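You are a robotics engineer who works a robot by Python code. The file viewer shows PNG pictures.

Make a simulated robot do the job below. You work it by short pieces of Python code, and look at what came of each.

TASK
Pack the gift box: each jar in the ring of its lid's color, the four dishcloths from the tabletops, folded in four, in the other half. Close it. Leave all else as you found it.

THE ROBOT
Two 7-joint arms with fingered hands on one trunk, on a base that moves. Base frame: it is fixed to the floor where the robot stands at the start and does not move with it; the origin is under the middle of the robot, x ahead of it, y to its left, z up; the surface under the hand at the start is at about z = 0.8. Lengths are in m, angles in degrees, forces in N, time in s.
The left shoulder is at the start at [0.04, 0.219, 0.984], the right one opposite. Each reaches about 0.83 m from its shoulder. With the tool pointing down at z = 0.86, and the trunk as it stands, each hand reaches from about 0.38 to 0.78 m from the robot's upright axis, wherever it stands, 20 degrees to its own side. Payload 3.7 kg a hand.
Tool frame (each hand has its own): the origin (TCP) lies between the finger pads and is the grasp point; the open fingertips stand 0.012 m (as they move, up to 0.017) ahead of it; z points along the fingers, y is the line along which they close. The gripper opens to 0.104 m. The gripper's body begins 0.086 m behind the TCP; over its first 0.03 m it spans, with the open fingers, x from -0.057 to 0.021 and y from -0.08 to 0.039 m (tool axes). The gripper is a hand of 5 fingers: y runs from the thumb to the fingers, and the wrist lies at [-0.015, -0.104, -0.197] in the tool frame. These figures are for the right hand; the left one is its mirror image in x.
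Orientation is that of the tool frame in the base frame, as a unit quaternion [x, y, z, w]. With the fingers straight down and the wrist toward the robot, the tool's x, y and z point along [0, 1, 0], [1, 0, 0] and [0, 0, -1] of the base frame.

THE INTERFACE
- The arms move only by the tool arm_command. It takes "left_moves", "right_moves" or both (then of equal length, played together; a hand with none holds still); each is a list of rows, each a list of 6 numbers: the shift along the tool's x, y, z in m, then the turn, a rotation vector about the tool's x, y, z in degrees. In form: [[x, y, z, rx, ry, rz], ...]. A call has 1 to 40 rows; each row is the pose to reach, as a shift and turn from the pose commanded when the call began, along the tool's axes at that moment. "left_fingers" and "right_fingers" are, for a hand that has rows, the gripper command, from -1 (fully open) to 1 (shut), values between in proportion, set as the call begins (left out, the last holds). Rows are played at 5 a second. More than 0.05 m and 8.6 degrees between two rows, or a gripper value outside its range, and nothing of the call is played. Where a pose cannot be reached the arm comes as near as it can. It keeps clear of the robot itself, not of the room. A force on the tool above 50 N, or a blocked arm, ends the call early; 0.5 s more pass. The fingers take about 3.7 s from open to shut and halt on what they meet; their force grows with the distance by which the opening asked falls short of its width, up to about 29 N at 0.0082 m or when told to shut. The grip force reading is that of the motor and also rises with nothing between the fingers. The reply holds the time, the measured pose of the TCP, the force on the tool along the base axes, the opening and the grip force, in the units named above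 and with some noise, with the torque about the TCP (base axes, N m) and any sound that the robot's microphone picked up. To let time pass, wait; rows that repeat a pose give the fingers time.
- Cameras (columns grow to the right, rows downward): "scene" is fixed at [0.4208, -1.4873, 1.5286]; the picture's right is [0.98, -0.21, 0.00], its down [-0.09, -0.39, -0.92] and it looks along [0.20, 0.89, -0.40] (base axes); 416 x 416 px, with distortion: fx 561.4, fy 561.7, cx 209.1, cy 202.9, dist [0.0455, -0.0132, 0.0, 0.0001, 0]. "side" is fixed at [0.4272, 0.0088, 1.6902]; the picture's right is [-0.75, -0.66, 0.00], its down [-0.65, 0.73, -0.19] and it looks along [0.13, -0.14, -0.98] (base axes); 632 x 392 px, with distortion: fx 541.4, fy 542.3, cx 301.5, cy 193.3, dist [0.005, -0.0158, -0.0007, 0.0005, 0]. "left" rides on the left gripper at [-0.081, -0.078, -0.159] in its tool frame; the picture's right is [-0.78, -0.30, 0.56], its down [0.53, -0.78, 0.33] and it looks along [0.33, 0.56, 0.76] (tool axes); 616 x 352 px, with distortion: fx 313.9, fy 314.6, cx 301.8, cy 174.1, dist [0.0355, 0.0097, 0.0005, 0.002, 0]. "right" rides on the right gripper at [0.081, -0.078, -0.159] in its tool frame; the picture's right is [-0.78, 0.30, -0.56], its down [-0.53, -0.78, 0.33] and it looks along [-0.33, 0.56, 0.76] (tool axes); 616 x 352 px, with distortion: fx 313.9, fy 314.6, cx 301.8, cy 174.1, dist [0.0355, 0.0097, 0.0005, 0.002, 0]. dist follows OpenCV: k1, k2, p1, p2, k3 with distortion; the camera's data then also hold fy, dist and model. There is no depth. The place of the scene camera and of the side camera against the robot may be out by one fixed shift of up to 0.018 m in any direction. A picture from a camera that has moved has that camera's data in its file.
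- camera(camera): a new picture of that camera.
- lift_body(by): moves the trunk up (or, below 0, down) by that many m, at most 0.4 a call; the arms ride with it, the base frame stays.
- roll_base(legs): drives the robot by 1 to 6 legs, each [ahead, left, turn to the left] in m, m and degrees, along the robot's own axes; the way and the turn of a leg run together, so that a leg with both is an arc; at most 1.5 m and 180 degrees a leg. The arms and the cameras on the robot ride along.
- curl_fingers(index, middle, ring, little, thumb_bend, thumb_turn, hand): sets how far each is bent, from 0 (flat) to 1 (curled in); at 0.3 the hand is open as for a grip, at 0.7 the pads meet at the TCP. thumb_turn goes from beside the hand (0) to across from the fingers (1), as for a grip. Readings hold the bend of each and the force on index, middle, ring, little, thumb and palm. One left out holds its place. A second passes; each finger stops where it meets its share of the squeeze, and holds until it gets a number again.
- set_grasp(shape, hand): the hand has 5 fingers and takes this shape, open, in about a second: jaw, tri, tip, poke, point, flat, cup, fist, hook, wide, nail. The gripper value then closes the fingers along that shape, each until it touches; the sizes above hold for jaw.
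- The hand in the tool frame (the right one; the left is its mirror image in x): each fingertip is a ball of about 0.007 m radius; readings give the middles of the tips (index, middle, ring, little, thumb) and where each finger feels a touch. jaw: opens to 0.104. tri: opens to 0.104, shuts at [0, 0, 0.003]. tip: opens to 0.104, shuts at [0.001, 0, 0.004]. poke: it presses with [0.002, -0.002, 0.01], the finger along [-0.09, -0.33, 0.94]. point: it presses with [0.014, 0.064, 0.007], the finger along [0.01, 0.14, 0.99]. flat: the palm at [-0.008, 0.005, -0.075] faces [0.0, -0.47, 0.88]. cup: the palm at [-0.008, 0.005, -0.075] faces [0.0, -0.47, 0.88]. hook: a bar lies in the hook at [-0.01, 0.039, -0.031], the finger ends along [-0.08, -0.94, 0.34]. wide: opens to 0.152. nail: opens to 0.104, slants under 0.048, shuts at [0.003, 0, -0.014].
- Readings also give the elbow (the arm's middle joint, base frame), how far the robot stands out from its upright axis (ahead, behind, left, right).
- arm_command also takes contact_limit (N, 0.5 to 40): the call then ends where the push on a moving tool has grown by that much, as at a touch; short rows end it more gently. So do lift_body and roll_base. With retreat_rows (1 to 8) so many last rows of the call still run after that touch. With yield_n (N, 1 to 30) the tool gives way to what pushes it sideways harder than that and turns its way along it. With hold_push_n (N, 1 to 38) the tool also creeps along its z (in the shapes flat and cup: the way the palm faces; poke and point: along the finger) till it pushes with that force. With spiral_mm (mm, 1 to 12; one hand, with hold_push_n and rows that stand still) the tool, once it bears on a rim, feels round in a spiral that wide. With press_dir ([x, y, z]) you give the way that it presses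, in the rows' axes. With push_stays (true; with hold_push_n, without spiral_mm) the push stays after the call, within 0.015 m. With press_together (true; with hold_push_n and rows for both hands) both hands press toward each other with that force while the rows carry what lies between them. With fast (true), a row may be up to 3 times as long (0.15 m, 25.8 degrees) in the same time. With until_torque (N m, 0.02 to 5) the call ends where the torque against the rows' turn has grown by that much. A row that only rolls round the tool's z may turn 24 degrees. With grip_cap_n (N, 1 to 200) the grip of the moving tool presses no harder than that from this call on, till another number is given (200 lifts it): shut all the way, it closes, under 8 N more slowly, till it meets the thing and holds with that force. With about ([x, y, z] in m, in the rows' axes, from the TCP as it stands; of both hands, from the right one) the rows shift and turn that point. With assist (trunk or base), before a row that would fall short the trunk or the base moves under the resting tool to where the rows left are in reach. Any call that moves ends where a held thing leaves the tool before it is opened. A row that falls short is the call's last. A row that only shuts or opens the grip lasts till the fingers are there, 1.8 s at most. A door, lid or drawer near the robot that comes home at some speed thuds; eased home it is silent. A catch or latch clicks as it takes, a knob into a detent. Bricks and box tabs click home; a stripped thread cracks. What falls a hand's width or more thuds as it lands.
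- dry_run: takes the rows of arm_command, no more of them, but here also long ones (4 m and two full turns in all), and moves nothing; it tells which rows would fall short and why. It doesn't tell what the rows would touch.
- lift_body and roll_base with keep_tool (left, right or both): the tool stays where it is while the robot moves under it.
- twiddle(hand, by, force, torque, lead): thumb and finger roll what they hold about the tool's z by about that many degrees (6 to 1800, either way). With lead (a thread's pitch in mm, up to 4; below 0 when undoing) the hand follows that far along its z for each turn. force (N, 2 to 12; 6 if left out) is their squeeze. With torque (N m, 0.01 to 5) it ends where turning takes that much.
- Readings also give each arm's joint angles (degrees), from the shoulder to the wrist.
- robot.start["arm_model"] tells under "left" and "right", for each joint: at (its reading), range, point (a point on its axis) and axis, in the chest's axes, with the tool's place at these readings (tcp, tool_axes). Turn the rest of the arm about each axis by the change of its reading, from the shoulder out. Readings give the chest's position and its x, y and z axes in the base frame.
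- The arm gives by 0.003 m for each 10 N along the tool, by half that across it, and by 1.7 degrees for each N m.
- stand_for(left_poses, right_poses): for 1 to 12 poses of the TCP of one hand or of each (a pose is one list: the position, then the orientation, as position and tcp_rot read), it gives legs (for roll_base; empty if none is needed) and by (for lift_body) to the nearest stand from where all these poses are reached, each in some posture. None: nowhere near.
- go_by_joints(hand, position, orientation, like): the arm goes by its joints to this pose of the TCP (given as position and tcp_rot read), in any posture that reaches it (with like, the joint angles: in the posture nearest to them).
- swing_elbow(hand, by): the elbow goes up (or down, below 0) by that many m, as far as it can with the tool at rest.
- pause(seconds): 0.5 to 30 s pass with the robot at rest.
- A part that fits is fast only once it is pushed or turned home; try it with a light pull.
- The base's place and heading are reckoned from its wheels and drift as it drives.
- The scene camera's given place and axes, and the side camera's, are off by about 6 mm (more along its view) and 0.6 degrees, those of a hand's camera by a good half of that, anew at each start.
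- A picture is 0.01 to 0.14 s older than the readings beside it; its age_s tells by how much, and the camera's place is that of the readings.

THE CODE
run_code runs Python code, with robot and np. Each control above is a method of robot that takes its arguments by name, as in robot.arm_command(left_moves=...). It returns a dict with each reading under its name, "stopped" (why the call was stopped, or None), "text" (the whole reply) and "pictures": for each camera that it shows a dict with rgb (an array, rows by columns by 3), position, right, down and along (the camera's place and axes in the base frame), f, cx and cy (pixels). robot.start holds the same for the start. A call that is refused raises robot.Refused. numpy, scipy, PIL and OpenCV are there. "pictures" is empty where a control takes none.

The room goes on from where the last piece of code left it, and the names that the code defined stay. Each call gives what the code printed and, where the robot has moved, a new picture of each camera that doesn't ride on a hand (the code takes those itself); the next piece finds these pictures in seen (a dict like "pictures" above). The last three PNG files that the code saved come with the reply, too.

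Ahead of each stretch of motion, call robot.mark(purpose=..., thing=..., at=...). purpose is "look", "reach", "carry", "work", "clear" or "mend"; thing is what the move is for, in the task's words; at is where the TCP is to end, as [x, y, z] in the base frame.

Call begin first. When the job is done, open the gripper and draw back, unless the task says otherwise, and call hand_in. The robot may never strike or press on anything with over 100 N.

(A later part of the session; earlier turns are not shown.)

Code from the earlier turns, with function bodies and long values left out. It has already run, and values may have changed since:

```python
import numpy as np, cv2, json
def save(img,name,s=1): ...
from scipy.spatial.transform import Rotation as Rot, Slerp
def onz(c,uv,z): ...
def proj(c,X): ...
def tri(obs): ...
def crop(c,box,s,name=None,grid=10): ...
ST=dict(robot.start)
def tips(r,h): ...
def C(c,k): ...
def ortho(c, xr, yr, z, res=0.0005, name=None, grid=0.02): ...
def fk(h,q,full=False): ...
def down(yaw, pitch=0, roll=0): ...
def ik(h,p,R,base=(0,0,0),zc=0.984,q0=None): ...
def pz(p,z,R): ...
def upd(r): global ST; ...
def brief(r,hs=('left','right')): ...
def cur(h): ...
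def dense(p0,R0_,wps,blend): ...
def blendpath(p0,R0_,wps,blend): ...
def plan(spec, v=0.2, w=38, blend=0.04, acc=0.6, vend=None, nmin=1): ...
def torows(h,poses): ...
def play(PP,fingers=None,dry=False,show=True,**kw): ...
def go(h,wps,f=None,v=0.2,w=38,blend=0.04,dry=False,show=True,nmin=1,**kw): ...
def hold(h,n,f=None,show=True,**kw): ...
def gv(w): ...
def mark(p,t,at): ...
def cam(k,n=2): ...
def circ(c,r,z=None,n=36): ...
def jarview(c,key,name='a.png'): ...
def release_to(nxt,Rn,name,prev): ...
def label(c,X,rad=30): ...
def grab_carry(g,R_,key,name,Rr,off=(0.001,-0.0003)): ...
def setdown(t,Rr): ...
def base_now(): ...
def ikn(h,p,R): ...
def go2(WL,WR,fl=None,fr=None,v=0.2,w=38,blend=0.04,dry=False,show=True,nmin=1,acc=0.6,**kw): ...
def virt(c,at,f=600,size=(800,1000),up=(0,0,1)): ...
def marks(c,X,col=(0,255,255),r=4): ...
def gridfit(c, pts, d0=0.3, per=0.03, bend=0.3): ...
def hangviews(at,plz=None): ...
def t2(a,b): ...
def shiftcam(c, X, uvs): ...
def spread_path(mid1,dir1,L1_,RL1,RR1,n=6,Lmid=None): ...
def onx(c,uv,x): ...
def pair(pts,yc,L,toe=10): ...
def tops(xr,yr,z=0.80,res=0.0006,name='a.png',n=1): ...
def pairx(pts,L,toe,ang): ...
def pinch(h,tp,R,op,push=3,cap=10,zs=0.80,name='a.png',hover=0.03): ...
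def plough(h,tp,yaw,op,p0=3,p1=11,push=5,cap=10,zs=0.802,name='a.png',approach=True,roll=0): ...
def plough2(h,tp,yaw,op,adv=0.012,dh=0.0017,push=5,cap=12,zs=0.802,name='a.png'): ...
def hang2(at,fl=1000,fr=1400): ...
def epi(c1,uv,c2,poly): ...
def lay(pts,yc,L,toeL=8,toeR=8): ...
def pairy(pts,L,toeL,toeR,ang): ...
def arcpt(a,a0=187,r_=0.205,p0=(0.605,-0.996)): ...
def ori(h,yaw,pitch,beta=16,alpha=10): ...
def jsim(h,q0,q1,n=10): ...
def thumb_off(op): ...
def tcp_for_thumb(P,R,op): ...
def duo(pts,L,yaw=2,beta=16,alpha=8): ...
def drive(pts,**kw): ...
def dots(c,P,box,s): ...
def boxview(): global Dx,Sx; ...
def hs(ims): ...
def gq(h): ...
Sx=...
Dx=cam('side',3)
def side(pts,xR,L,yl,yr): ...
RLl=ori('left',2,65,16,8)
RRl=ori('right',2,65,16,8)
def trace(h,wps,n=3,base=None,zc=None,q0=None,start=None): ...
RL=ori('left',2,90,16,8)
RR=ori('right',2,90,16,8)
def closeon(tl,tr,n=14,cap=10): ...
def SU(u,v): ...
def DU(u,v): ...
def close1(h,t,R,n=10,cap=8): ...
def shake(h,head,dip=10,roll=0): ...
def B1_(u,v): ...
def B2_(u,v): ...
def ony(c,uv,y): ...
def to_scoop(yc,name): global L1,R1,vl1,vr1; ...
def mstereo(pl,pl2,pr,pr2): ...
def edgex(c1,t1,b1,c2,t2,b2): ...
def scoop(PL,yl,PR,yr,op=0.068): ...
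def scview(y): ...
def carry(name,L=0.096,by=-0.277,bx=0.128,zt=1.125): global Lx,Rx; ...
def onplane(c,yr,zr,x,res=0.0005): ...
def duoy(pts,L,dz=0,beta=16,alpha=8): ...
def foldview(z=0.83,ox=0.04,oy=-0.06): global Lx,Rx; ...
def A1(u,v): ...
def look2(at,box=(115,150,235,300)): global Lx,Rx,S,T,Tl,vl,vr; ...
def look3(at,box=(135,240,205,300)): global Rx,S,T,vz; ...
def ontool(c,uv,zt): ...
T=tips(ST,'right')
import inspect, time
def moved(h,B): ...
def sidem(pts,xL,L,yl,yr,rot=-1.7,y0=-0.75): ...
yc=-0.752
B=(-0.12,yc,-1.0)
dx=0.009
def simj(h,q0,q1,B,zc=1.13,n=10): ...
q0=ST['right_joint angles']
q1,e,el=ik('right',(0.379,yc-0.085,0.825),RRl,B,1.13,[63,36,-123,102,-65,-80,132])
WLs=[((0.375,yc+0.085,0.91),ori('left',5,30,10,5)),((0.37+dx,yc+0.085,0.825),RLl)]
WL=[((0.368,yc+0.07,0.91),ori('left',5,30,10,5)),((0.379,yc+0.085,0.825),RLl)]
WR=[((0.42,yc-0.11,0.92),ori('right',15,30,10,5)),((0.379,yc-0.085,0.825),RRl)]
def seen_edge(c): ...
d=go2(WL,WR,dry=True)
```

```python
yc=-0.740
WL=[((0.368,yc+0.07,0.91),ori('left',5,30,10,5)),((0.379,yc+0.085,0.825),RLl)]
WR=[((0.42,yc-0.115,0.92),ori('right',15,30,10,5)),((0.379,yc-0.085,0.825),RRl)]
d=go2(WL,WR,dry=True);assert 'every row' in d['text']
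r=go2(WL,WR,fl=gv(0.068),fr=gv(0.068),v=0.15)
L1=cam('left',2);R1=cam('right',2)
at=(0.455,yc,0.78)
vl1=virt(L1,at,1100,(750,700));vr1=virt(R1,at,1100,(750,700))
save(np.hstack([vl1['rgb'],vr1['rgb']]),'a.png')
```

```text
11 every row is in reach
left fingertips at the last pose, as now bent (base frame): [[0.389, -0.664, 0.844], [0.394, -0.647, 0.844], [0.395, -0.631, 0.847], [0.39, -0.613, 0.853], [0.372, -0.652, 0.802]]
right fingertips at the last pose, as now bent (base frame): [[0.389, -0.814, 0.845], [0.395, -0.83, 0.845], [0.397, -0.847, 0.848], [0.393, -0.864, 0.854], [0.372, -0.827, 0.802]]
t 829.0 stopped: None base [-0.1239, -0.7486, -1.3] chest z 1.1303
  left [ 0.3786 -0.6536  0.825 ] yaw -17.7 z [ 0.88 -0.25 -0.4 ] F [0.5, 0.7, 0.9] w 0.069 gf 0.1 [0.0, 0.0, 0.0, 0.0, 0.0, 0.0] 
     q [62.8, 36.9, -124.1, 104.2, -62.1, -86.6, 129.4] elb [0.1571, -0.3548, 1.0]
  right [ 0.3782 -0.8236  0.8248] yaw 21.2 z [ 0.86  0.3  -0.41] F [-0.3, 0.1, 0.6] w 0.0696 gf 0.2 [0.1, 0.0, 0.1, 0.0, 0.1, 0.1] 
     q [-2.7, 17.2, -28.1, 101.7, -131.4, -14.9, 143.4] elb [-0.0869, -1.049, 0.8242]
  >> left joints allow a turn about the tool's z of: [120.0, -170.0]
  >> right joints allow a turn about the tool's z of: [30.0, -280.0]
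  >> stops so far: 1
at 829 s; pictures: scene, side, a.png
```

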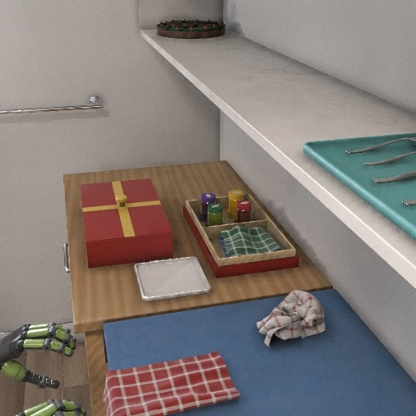

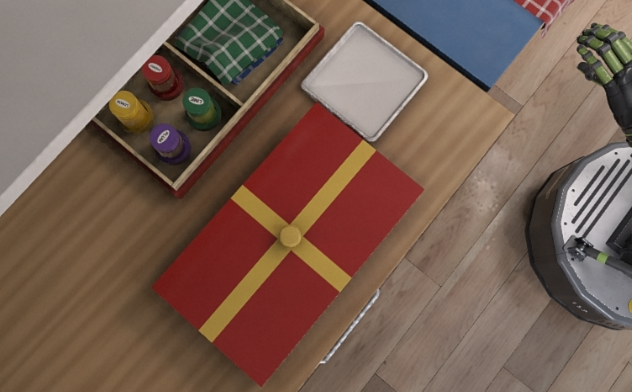

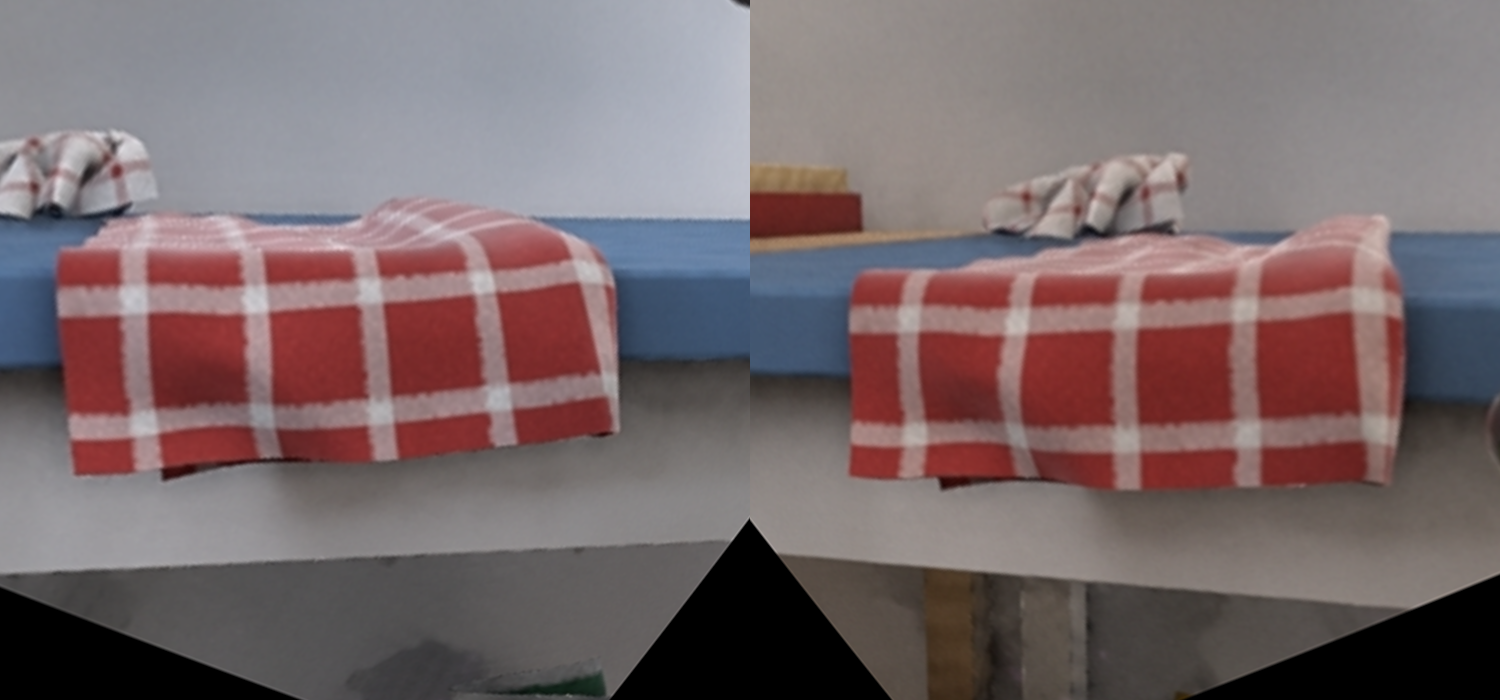

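```python
r=upd(robot.swing_elbow(hand='right',by=0.17));brief(r,('right',))
R1=cam('right',2);vr1=virt(R1,at,1100,(750,700))
save(np.hstack([vl1['rgb'],vr1['rgb']]),'b.png')
for nm,ul,ur in (('upL',(75,473),(851,477)),('lowL',(163,480),(940,490)),('R',(618,433),(1391,484))):
    print(nm,onx(vl1,ul,0.445),onx(vr1,(ur[0]-750,ur[1]),0.445))
```

```text
t 831.7 stopped: None base [-0.1239, -0.7486, -1.3] chest z 1.1306
  right [ 0.3785 -0.8239  0.8253] yaw 21.6 z [ 0.86  0.31 -0.41] F [-0.5, 0.6, 0.6] w 0.0696 gf 0.0 [0.0, 0.1, 0.0, 0.0, 0.1, 0.0] 
     q [61.2, 35.8, -119.9, 102.1, -65.9, -78.3, 130.5] elb [0.1369, -1.142, 0.993]
  >> stops so far: 1
upL [ 0.445  -0.6672  0.7546] [ 0.445  -0.6672  0.7447]
lowL [ 0.445  -0.6871  0.7519] [ 0.445  -0.6927  0.7428]
R [ 0.445  -0.8011  0.7583] [ 0.445  -0.8069  0.7519]
at 832 s; pictures: scene, side, b.png
```

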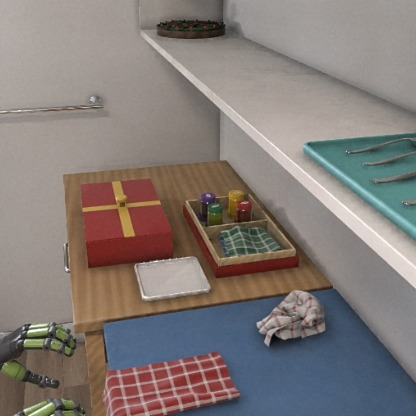

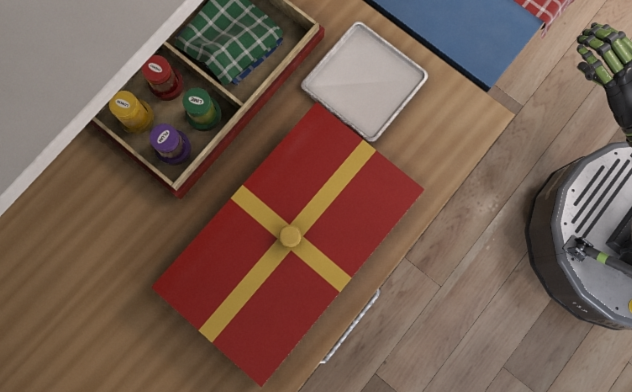

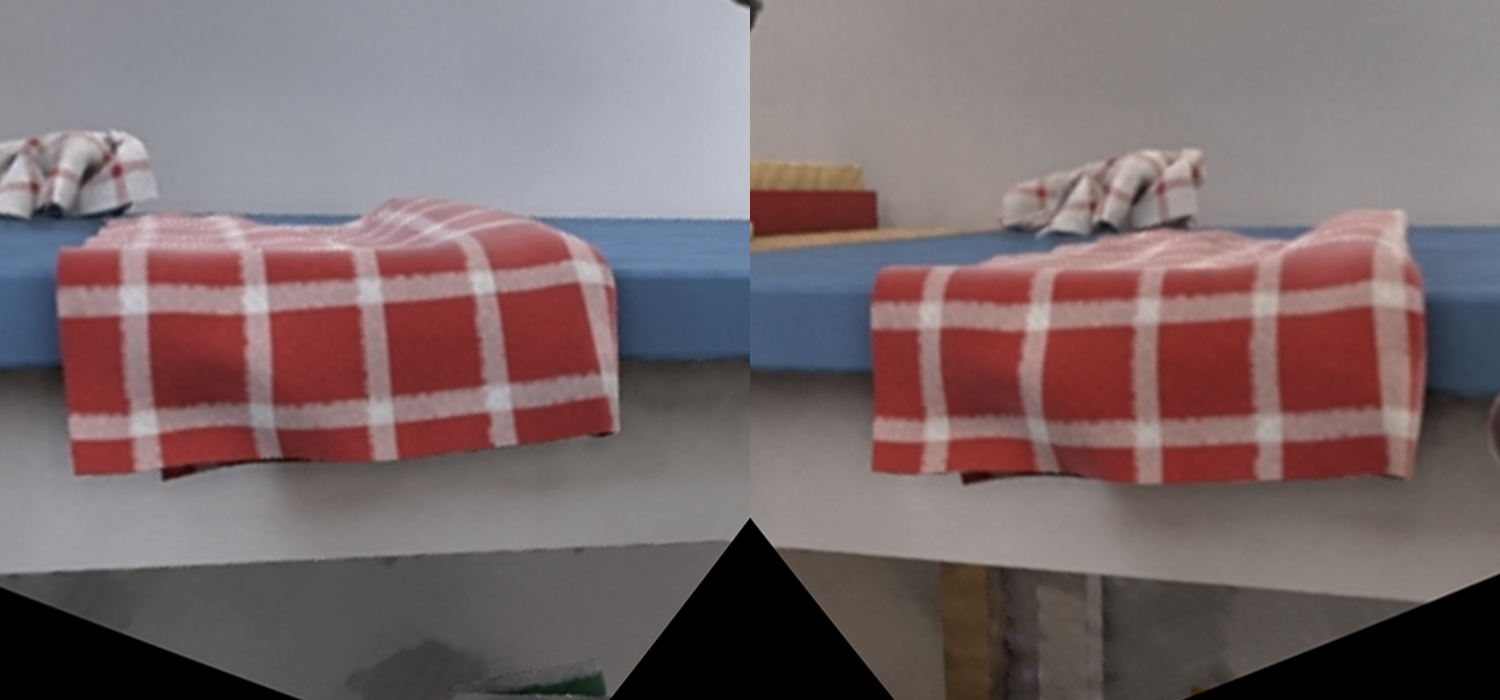

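```python
yl,yr=-0.700,-0.792
mark('reach','red dishcloth',tcp_for_thumb((0.414,yl,0.729),RL,0.068))
WL=[(tcp_for_thumb((0.414,yl,0.729),RL,0.068),RL)];WR=[(tcp_for_thumb((0.412,yr,0.729),RR,0.068),RR)]
d=go2(WL,WR,dry=True);assert 'every row' in d['text']
r=go2(WL,WR,v=0.12)
L2=cam('left',2);R2=cam('right',2)
vl2=virt(L2,at,1100,(750,700));vr2=virt(R2,at,1100,(750,700))
save(np.hstack([vl2['rgb'],vr2['rgb']]),'a.png')
print(tips(ST,'left')[[0,4]],tips(ST,'right')[[0,4]])
```

```text
6 every row is in reach
left fingertips at the last pose, as now bent (base frame): [[0.411, -0.716, 0.81], [0.415, -0.7, 0.812], [0.415, -0.684, 0.815], [0.406, -0.665, 0.818], [0.414, -0.699, 0.729]]
right fingertips at the last pose, as now bent (base frame): [[0.408, -0.774, 0.81], [0.413, -0.79, 0.813], [0.414, -0.807, 0.815], [0.407, -0.824, 0.816], [0.412, -0.791, 0.728]]
t 833.2 stopped: None base [-0.1239, -0.7486, -1.3] chest z 1.1307
  left [ 0.4096 -0.7045  0.7708] yaw -103.1 z [ 0.97 -0.25 -0.  ] F [0.7, 1.4, 1.0] w 0.069 gf 0.2 [0.1, 0.0, 0.0, 0.0, 0.1, 0.0] 
     q [46.0, 13.6, -118.9, 55.1, -79.5, -98.0, 143.0] elb [0.143, -0.474, 0.9072]
  right [ 0.4073 -0.7864  0.7707] yaw 107.5 z [ 0.95  0.31 -0.  ] F [-0.5, 0.5, 0.8] w 0.0696 gf 0.1 [0.1, 0.0, 0.0, 0.0, 0.0, 0.1] 
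     q [45.9, 12.4, -118.1, 52.3, -84.6, -94.4, 147.8] elb [0.129, -1.0211, 0.9059]
  >> left joints allow a turn about the tool's z of: [310.0, -40.0]
  >> right joints allow a turn about the tool's z of: [40.0, -310.0]
  >> stops so far: 1
[[ 0.4108 -0.717   0.8104]
 [ 0.4125 -0.6998  0.7292]] [[ 0.4072 -0.7738  0.811 ]
 [ 0.4111 -0.7911  0.7292]]
at 833 s; pictures: scene, side, a.png
```

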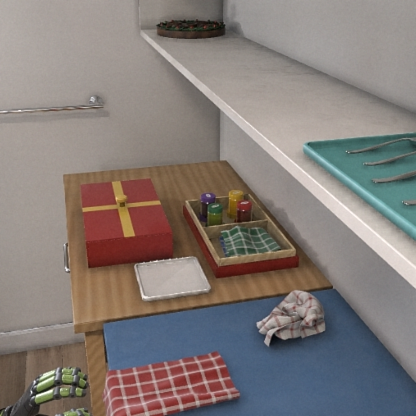

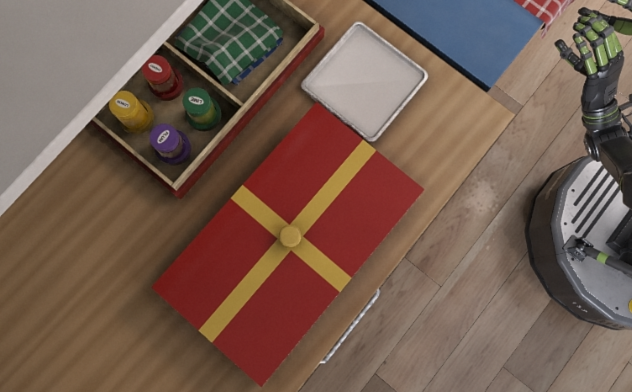

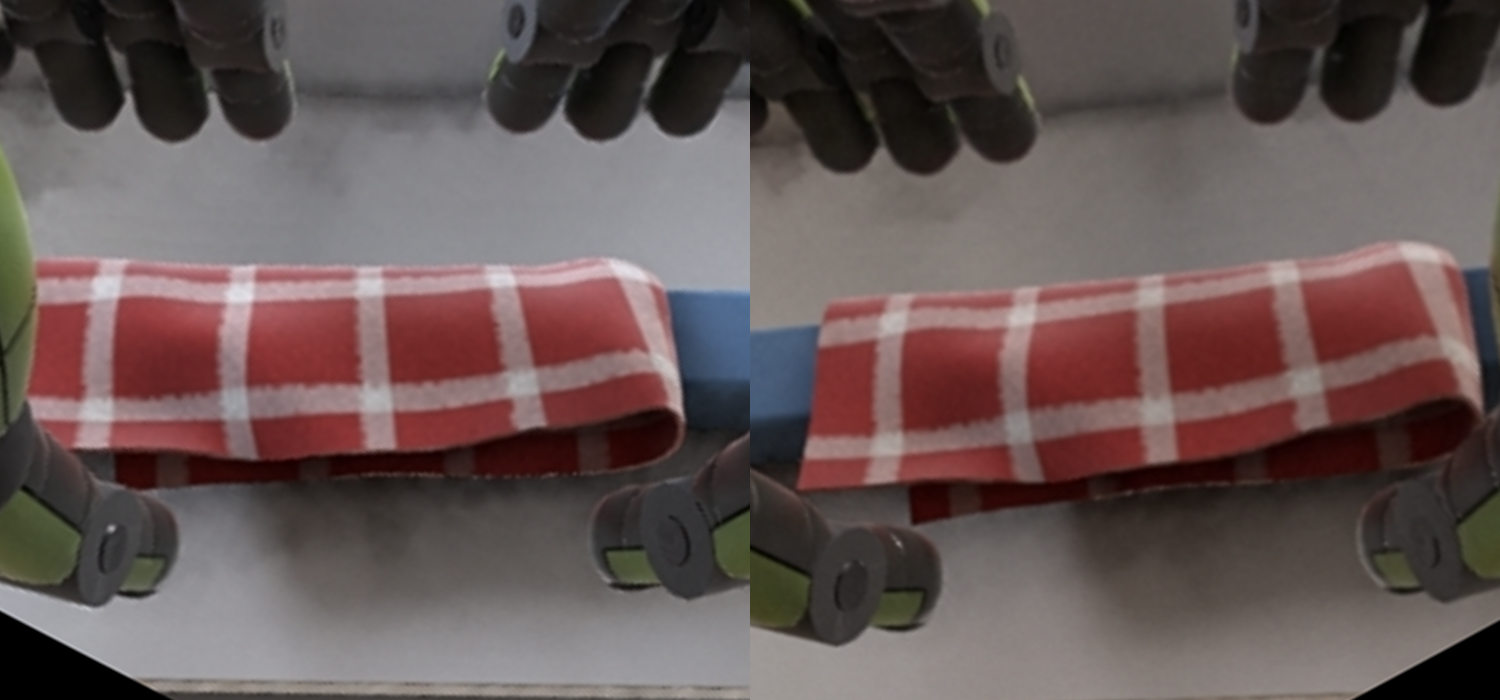

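```python
pl=dict(lowL=(163,480),c1=(143,422),c2=(261,417),c4=(497,399),h4=(503,445),tube=(618,433))
pl2=dict(lowL=(117,487),c1=(97,410),c2=(235,406),c4=(523,384),h4=(531,428),tube=(682,425))
pr=dict(lowL=(963,485),c1=(933,430),c2=(1037,429),c4=(1268,428),h4=(1269,480),tube=(1411,478))
pr2=dict(lowL=(912,524),c1=(886,445),c2=(1018,430),c4=(1303,383),h4=(1313,427),tube=(1482,410))
mstereo(pl,pl2,pr,pr2)
edgex(vl1,(650,268),(650,360),vl2,(700,291),(700,379))
edgex(vr1,(50,287),(50,369),vr2,(30,328),(30,415))
edgex(vr1,(690,298),(690,393),vr2,(730,268),(735,368))
for x in (0.445,0.452,0.459):
    print(x,'L',onx(vl2,(172,487),x).round(4),'R',onx(vr2,(1394-750,468),x).round(4))
```

```text
lowL L [ 0.4556 -0.6874  0.7493] 0.0003  R [ 0.4533 -0.6954  0.7422] 0.0002
c1 L [ 0.4518 -0.6828  0.7646] 0.0  R [ 0.4478 -0.69    0.7581] 0.0001
c2 L [ 0.4504 -0.711   0.7651] 0.0002  R [ 0.4476 -0.7186  0.7599] 0.0001
c4 L [ 0.4455 -0.7694  0.7683] 0.0004  R [ 0.4414 -0.7779  0.7647] 0.0004
h4 L [ 0.4416 -0.7699  0.7575] 0.0004  R [ 0.436  -0.779   0.7535] 0.0004
tube L [ 0.4429 -0.8003  0.7588] 0.0001  R [ 0.4374 -0.8108  0.7558] 0.0006
top 0.4632 0.7991
bot 0.4577 0.7749
top 0.4615 0.7936
bot 0.4598 0.7706
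top 0.4557 0.795
bot 0.4566 0.7721
0.445 L [ 0.445  -0.7006  0.7463] R [ 0.445  -0.7939  0.7477]
0.452 L [ 0.452  -0.6994  0.7484] R [ 0.452  -0.7946  0.7498]
0.459 L [ 0.459  -0.6982  0.7505] R [ 0.459  -0.7954  0.7519]
at 833 s; pictures: none, as the robot has not moved
```

```python
yl,yr=-0.702,-0.795
mark('reach','red dishcloth',tcp_for_thumb((0.434,yl,0.773),RL,0.068))
r=scoop([(0.447,0.733),(0.468,0.737),(0.465,0.753),(0.451,0.765),(0.435,0.773)],yl,[(0.440,0.733),(0.463,0.737),(0.459,0.753),(0.446,0.766),(0.432,0.776)],yr)
print(tips(ST,'left')[[0,4]],tips(ST,'right')[[0,4]])
```

```text
t 838.4 stopped: None base [-0.1239, -0.7486, -1.3] chest z 1.1309
  left [ 0.4307 -0.7065  0.8141] yaw -102.3 z [ 0.97 -0.25 -0.  ] F [0.1, 0.3, -0.1] w 0.069 gf 0.0 [0.0, 0.1, 0.2, 0.0, 0.1, 0.0] 
     q [50.2, 18.4, -114.0, 65.0, -81.5, -92.6, 138.2] elb [0.1561, -0.45, 0.929]
  right [ 0.4272 -0.789   0.8175] yaw 106.5 z [ 0.95  0.31 -0.  ] F [0.2, -0.2, -0.1] w 0.0696 gf 0.0 [0.0, 0.0, 0.0, 0.0, 0.0, 0.0] 
     q [51.8, 17.7, -115.8, 64.0, -84.3, -90.1, 143.0] elb [0.1471, -1.05, 0.934]
  >> left joints allow a turn about the tool's z of: [280.0, -60.0]
  >> right joints allow a turn about the tool's z of: [50.0, -310.0]
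  >> stops so far: 1
[[ 0.4319 -0.719   0.8537]
 [ 0.4335 -0.7018  0.7725]] [[ 0.4272 -0.7764  0.8578]
 [ 0.4309 -0.7938  0.776 ]]
at 838 s; pictures: scene, side, a.png
```

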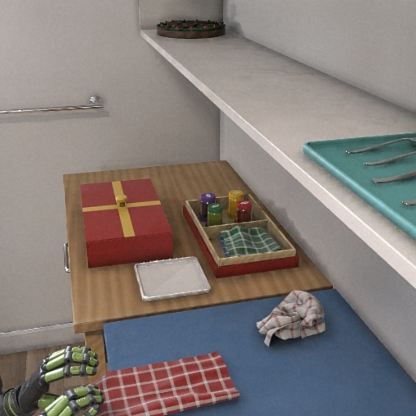

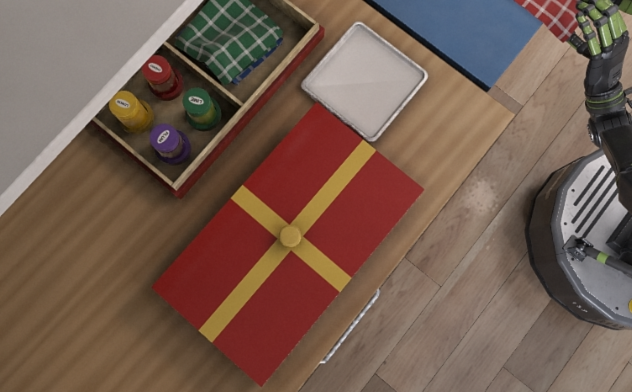

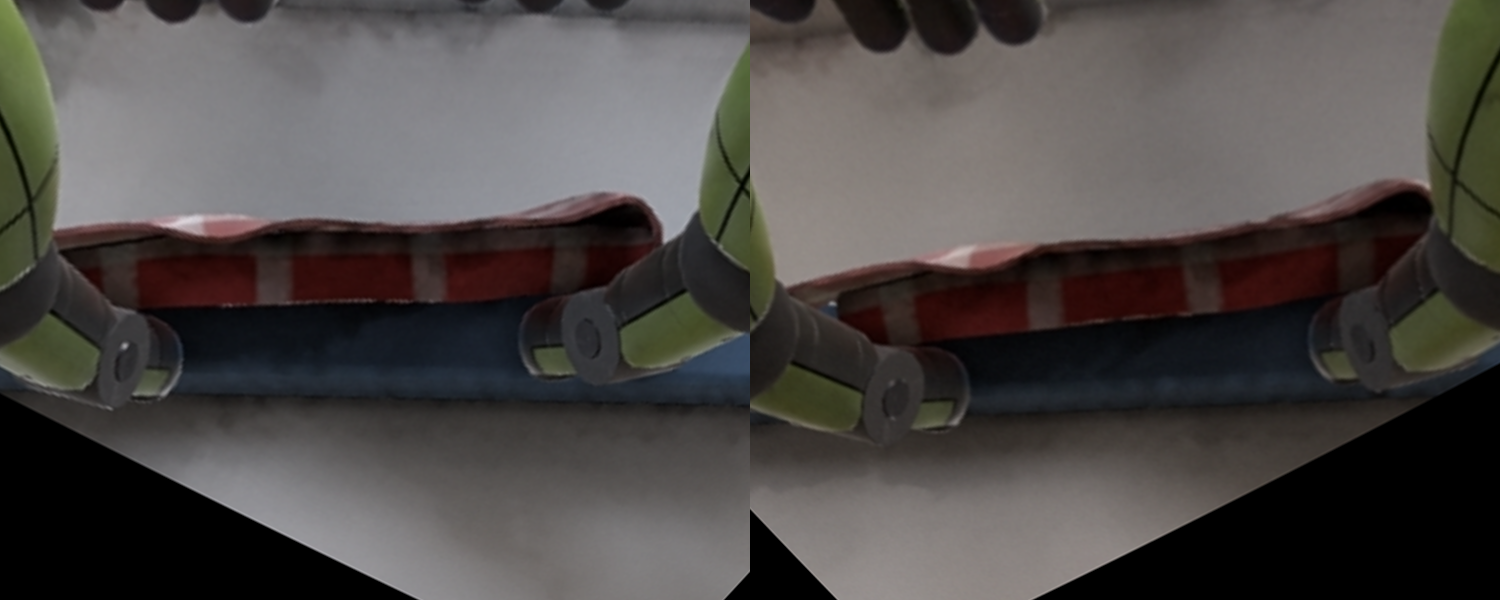

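```python
r=closeon((0.436,yl,0.783),(0.434,yr,0.785))
print(gq('left'),gq('right'))
scview((yl+yr)/2)
```

```text
t 842.3 stopped: None base [-0.1239, -0.7486, -1.3] chest z 1.1309
  left [ 0.4332 -0.7021  0.7914] yaw -102.8 z [ 0.97 -0.25 -0.  ] F [0.1, -0.3, 0.2] w 0.0 gf 10.1 [0.0, 0.0, 0.0, 0.1, 0.1, 0.0] 
     q [47.5, 15.8, -113.8, 57.2, -82.2, -93.2, 142.7] elb [0.148, -0.4631, 0.916]
  right [ 0.4307 -0.7935  0.7933] yaw 106.1 z [ 0.95  0.31 -0.  ] F [0.1, 0.3, 0.0] w 0.0 gf 10.2 [0.1, 0.0, 0.0, 0.1, 0.0, 0.1] 
     q [48.8, 14.7, -115.6, 55.3, -85.0, -90.9, 147.8] elb [0.139, -1.0329, 0.92]
  >> left joints allow a turn about the tool's z of: [310.0, -50.0]
  >> right joints allow a turn about the tool's z of: [40.0, -310.0]
  >> stops so far: 1
{'dy': 0.0131, 'splay': 0.0185, 'di': 0.0149, 'dm': 0.0173, 'gf': 10.1} {'dy': 0.0138, 'splay': 0.0169, 'di': 0.0151, 'dm': 0.0177, 'gf': 10.2}
at 843 s; pictures: scene, side, a.png
```

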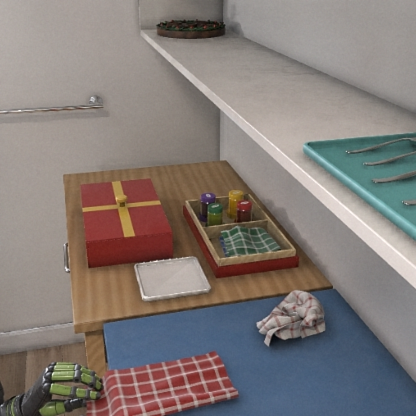

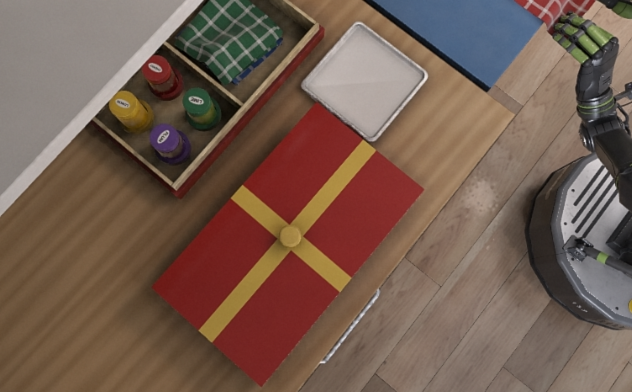

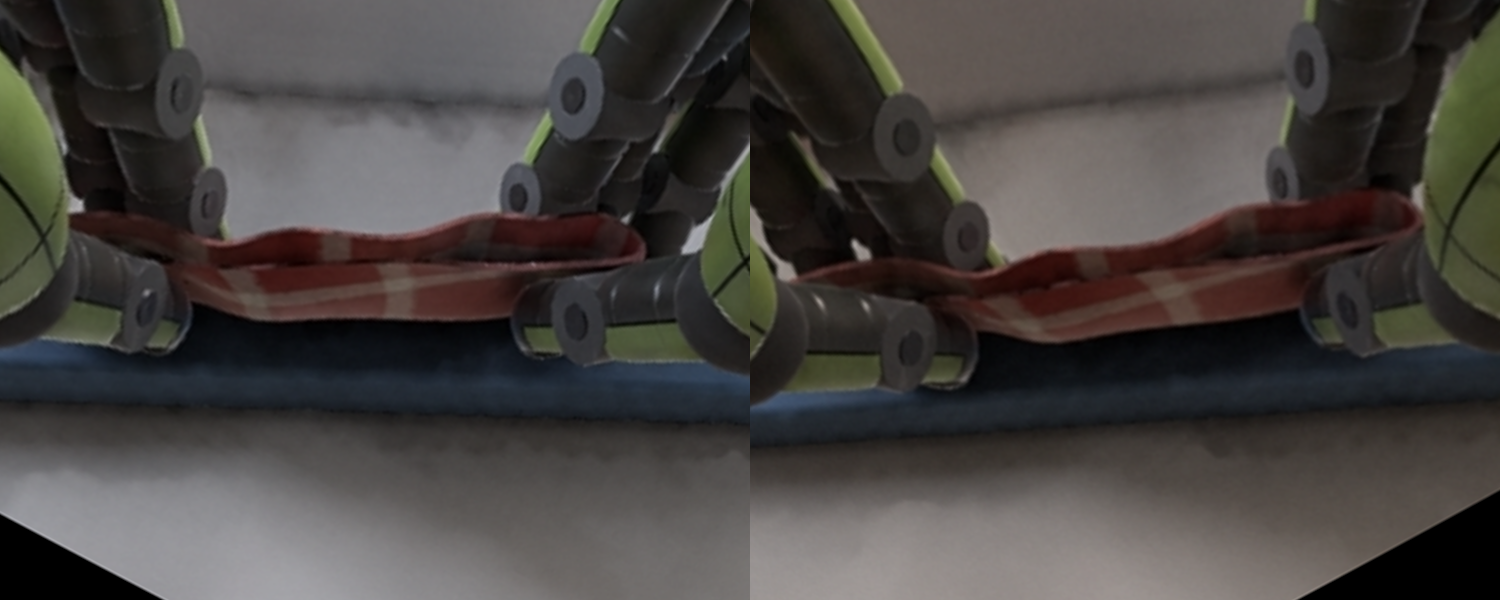

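```python
S=cam('scene',3)
print('far-left corner fixed',onz(S,(216.5,353),0.806))
name='red dishcloth';L=0.092;zt=1.125
y=(cur('left')[0][1]+cur('right')[0][1])/2;x0=0.008
mark('carry',name,[0.73,-0.31,zt])
WL,WR=duo([(0.43+x0,y,0.84,86),(0.452+x0,y,0.95,68),(0.458+x0,y,1.06,55),(0.44+x0,y,zt,48)],L,yaw=-0.5)
d=go2(WL,WR,dry=True);assert 'every row' in d['text']
r=go2(WL,WR,v=0.16,show=False)
print(gq('left'),gq('right'))
assert gq('left')['gf']>6 and gq('right')['gf']>6
r=drive([(0.075,-0.48,-1.3),(0.148,-0.305,-1.3)])
print(gq('left'),gq('right'))
time.sleep(2.5)
Lx=cam('left',2);Rx=cam('right',2)
save(np.vstack([Lx['rgb'],Rx['rgb']]),'b.png',1.6)
boxview()
```

```text
far-left corner fixed [ 0.6409 -0.6282  0.806 ]
11 every row is in reach
left fingertips at the last pose, as now bent (base frame): [[0.45, -0.709, 1.124], [0.457, -0.693, 1.123], [0.457, -0.676, 1.122], [0.454, -0.657, 1.131], [0.444, -0.701, 1.114]]
right fingertips at the last pose, as now bent (base frame): [[0.449, -0.786, 1.124], [0.454, -0.802, 1.123], [0.456, -0.818, 1.123], [0.476, -0.832, 1.16], [0.442, -0.793, 1.113]]
{'dy': 0.0131, 'splay': 0.0185, 'di': 0.0149, 'dm': 0.0173, 'gf': 9.9} {'dy': 0.0148, 'splay': 0.0169, 'di': 0.016, 'dm': 0.0186, 'gf': 10.7}
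t 853.4 stopped: None base [0.1454, -0.302, -1.1] chest z 1.1306
  left [ 0.7154 -0.2516  1.1246] yaw -11.7 z [ 0.71 -0.28 -0.65] F [-0.3, -1.6, -0.9] w 0.0 gf 9.7 [0.1, 0.1, 0.0, 0.1, 0.1, 0.0] 
     q [102.8, 42.5, -96.3, 121.2, 11.3, -61.3, 96.2] elb [0.4338, 0.1139, 1.184]
  right [ 0.7148 -0.3427  1.1249] yaw 12.0 z [ 0.71  0.27 -0.65] F [0.4, 0.0, -0.8] w 0.0 gf 10.1 [0.0, 0.0, 0.1, 0.1, 0.1, 0.0] 
     q [103.4, 38.8, -96.8, 119.2, 11.6, -60.9, 96.7] elb [0.4309, -0.707, 1.1891]
  >> stops so far: 1
{'dy': 0.0131, 'splay': 0.0185, 'di': 0.0149, 'dm': 0.0173, 'gf': 9.7} {'dy': 0.0148, 'splay': 0.0169, 'di': 0.016, 'dm': 0.0186, 'gf': 10.1}
at 857 s; pictures: scene, side, b.png, a.png
```

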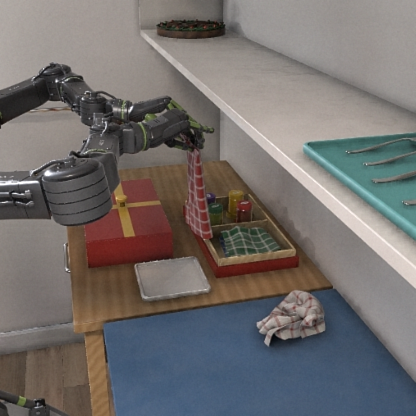

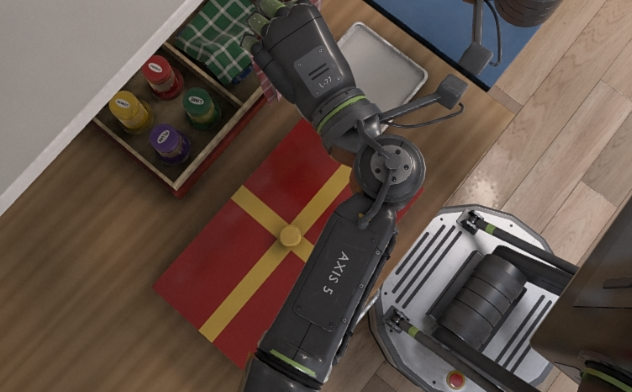

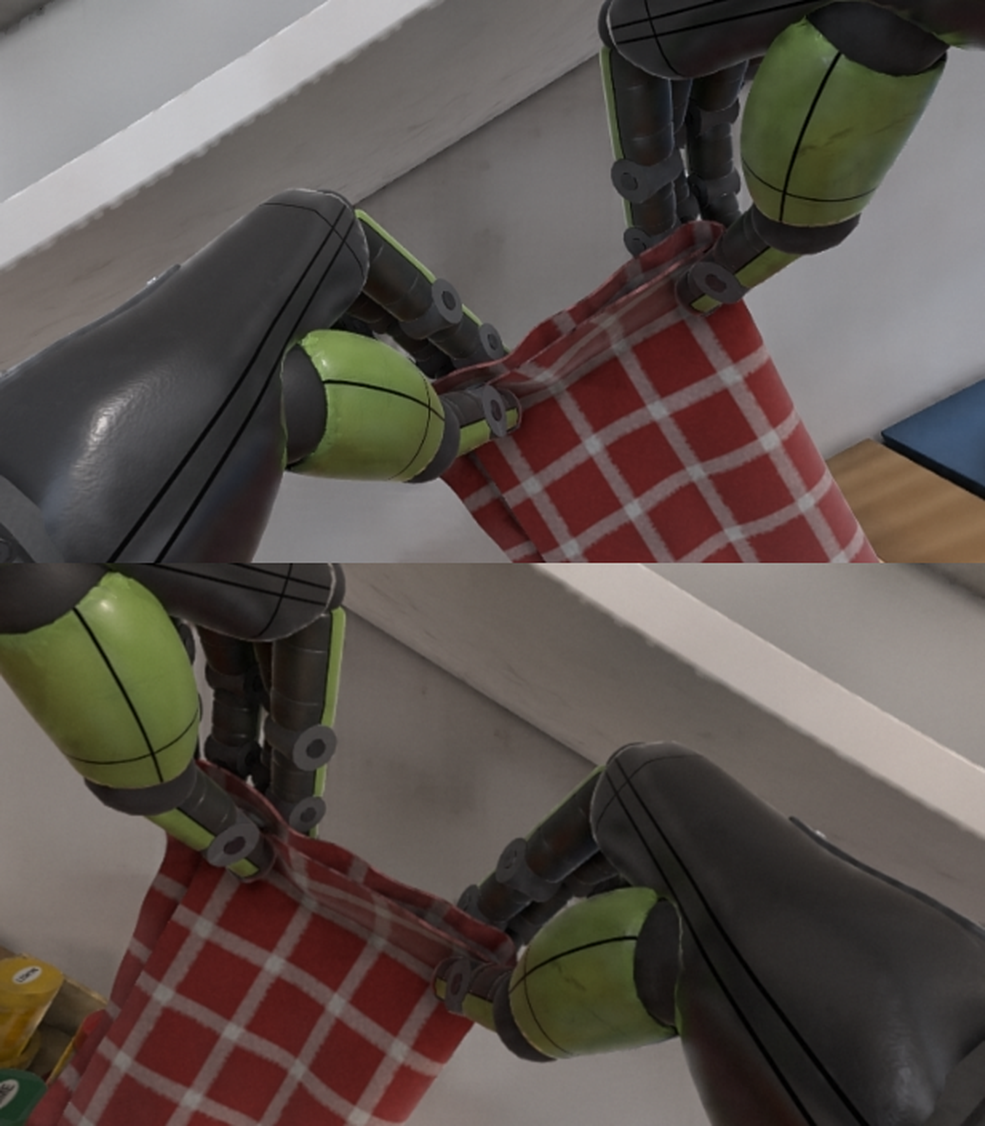

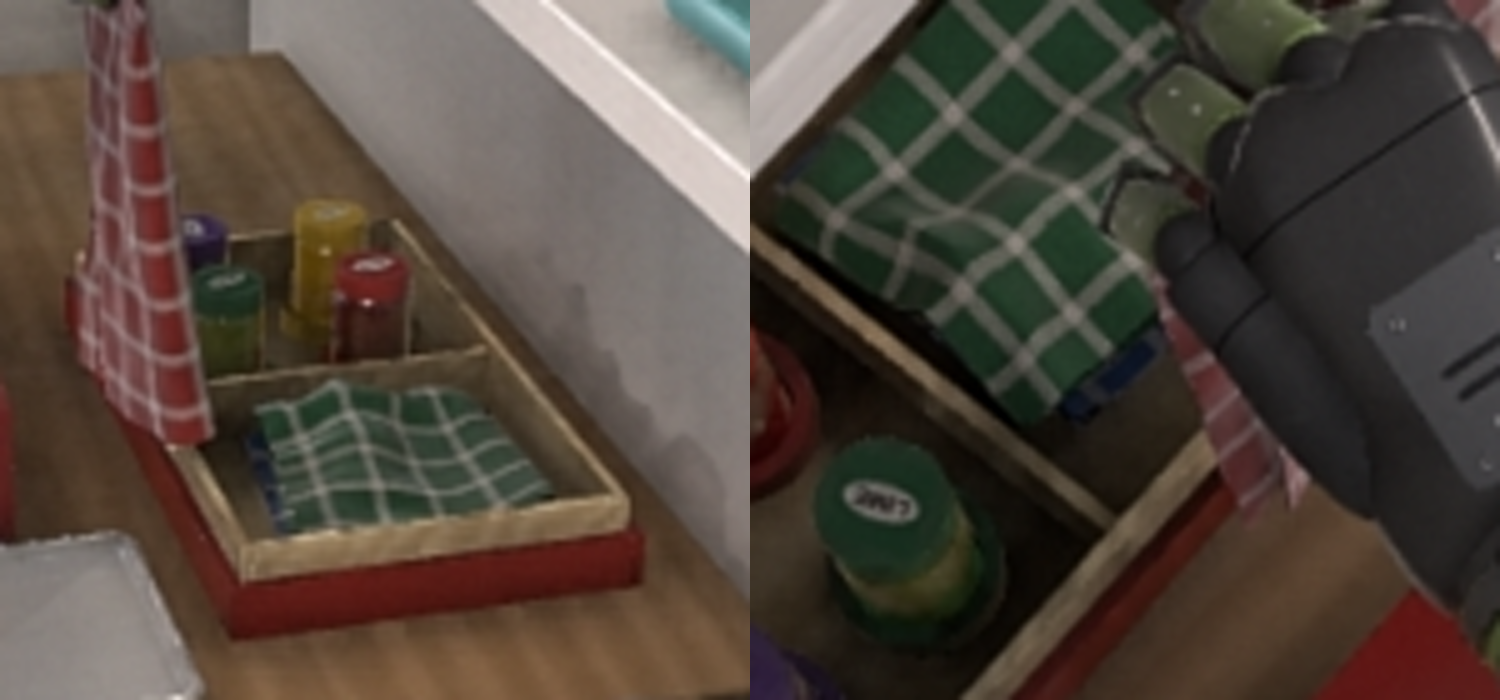

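```python
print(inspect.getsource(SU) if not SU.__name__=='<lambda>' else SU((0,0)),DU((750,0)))
T=tips(ST,'left');Tr=tips(ST,'right')
print(T.round(4))
for nm,u in (('outer',(1252,517)),('inner',(1297,507))):
    print(nm,[onz(Dx,DU(u),z).round(4) for z in (0.875,0.885)])
print(tri([(Sx,SU((82,362))),(Dx,DU((1297,507)))]),tri([(Sx,SU((103,378))),(Dx,DU((1252,517)))]))
print('right-bottom',[onz(Sx,SU((207,441)),z).round(4) for z in (0.875,0.885)],[onz(Sx,SU((168,444)),z).round(4) for z in (0.875,0.885)])
for off in [(0.045,-0.055),(0.05,-0.065)]:
    print(off,proj(Dx,T-[off[0],off[1],0]).round(1).tolist())
    print(proj(Sx,Tr-[off[0],off[1],0]).round(1).tolist())
save(np.hstack([crop(Dx,(230,0,310,80),9,None,10),crop(Sx,(160,100,240,180),9,None,10)]),'a.png')
save(np.hstack([ortho(Lx,(0.74,1.0),(-0.56,-0.1),0.80,0.0006,None,0.02),ortho(Rx,(0.74,1.0),(-0.56,-0.1),0.845,0.0006,None,0.02)]),'b.png')
```

```text
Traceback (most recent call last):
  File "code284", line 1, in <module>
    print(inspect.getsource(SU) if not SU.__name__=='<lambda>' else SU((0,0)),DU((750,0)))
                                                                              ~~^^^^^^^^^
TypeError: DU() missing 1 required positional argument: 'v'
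at 857 s; pictures: none, as the robot has not moved
```

```python
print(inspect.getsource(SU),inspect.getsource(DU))
T=tips(ST,'left');Tr=tips(ST,'right')
print(T.round(4))
for nm,u in (('outer',(1252,517)),('inner',(1297,507))):
    print(nm,[onz(Dx,DU(*u),z).round(4) for z in (0.875,0.885)])
print(tri([(Sx,SU(82,362)),(Dx,DU(1297,507))]),tri([(Sx,SU(103,378)),(Dx,DU(1252,517))]))
print('right-bottom',[onz(Sx,SU(207,441),z).round(4) for z in (0.875,0.885)],[onz(Sx,SU(168,444),z).round(4) for z in (0.875,0.885)])
for off in [(0.045,-0.055),(0.05,-0.065)]:
    print(off,proj(Dx,T-[off[0],off[1],0]).round(1).tolist())
    print(proj(Sx,Tr-[off[0],off[1],0]).round(1).tolist())
save(np.hstack([crop(Dx,(230,0,310,80),9,None,10),crop(Sx,(160,100,240,180),9,None,10)]),'a.png')
save(np.hstack([ortho(Lx,(0.74,1.0),(-0.56,-0.1),0.80,0.0006,None,0.02),ortho(Rx,(0.74,1.0),(-0.56,-0.1),0.845,0.0006,None,0.02)]),'b.png')
```

```text
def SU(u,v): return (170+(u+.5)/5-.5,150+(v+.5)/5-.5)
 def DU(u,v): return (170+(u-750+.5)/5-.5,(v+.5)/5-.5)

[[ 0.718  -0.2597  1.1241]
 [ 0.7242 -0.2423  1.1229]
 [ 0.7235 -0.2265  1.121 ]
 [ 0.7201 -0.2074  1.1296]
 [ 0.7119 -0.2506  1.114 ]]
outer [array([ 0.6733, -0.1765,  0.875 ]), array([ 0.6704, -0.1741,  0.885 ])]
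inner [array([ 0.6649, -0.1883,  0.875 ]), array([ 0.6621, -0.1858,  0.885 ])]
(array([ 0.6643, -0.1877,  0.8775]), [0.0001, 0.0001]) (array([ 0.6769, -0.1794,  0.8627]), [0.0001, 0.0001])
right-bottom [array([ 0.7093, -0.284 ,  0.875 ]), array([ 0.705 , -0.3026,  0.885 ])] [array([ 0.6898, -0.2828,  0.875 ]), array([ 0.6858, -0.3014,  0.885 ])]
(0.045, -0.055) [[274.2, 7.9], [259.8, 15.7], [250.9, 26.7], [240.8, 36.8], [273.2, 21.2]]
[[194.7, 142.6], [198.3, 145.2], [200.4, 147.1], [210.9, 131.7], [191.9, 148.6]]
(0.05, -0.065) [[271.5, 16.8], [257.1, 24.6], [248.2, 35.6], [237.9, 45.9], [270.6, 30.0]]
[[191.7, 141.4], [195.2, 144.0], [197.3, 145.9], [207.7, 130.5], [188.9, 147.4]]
at 857 s; pictures: a.png, b.png
```

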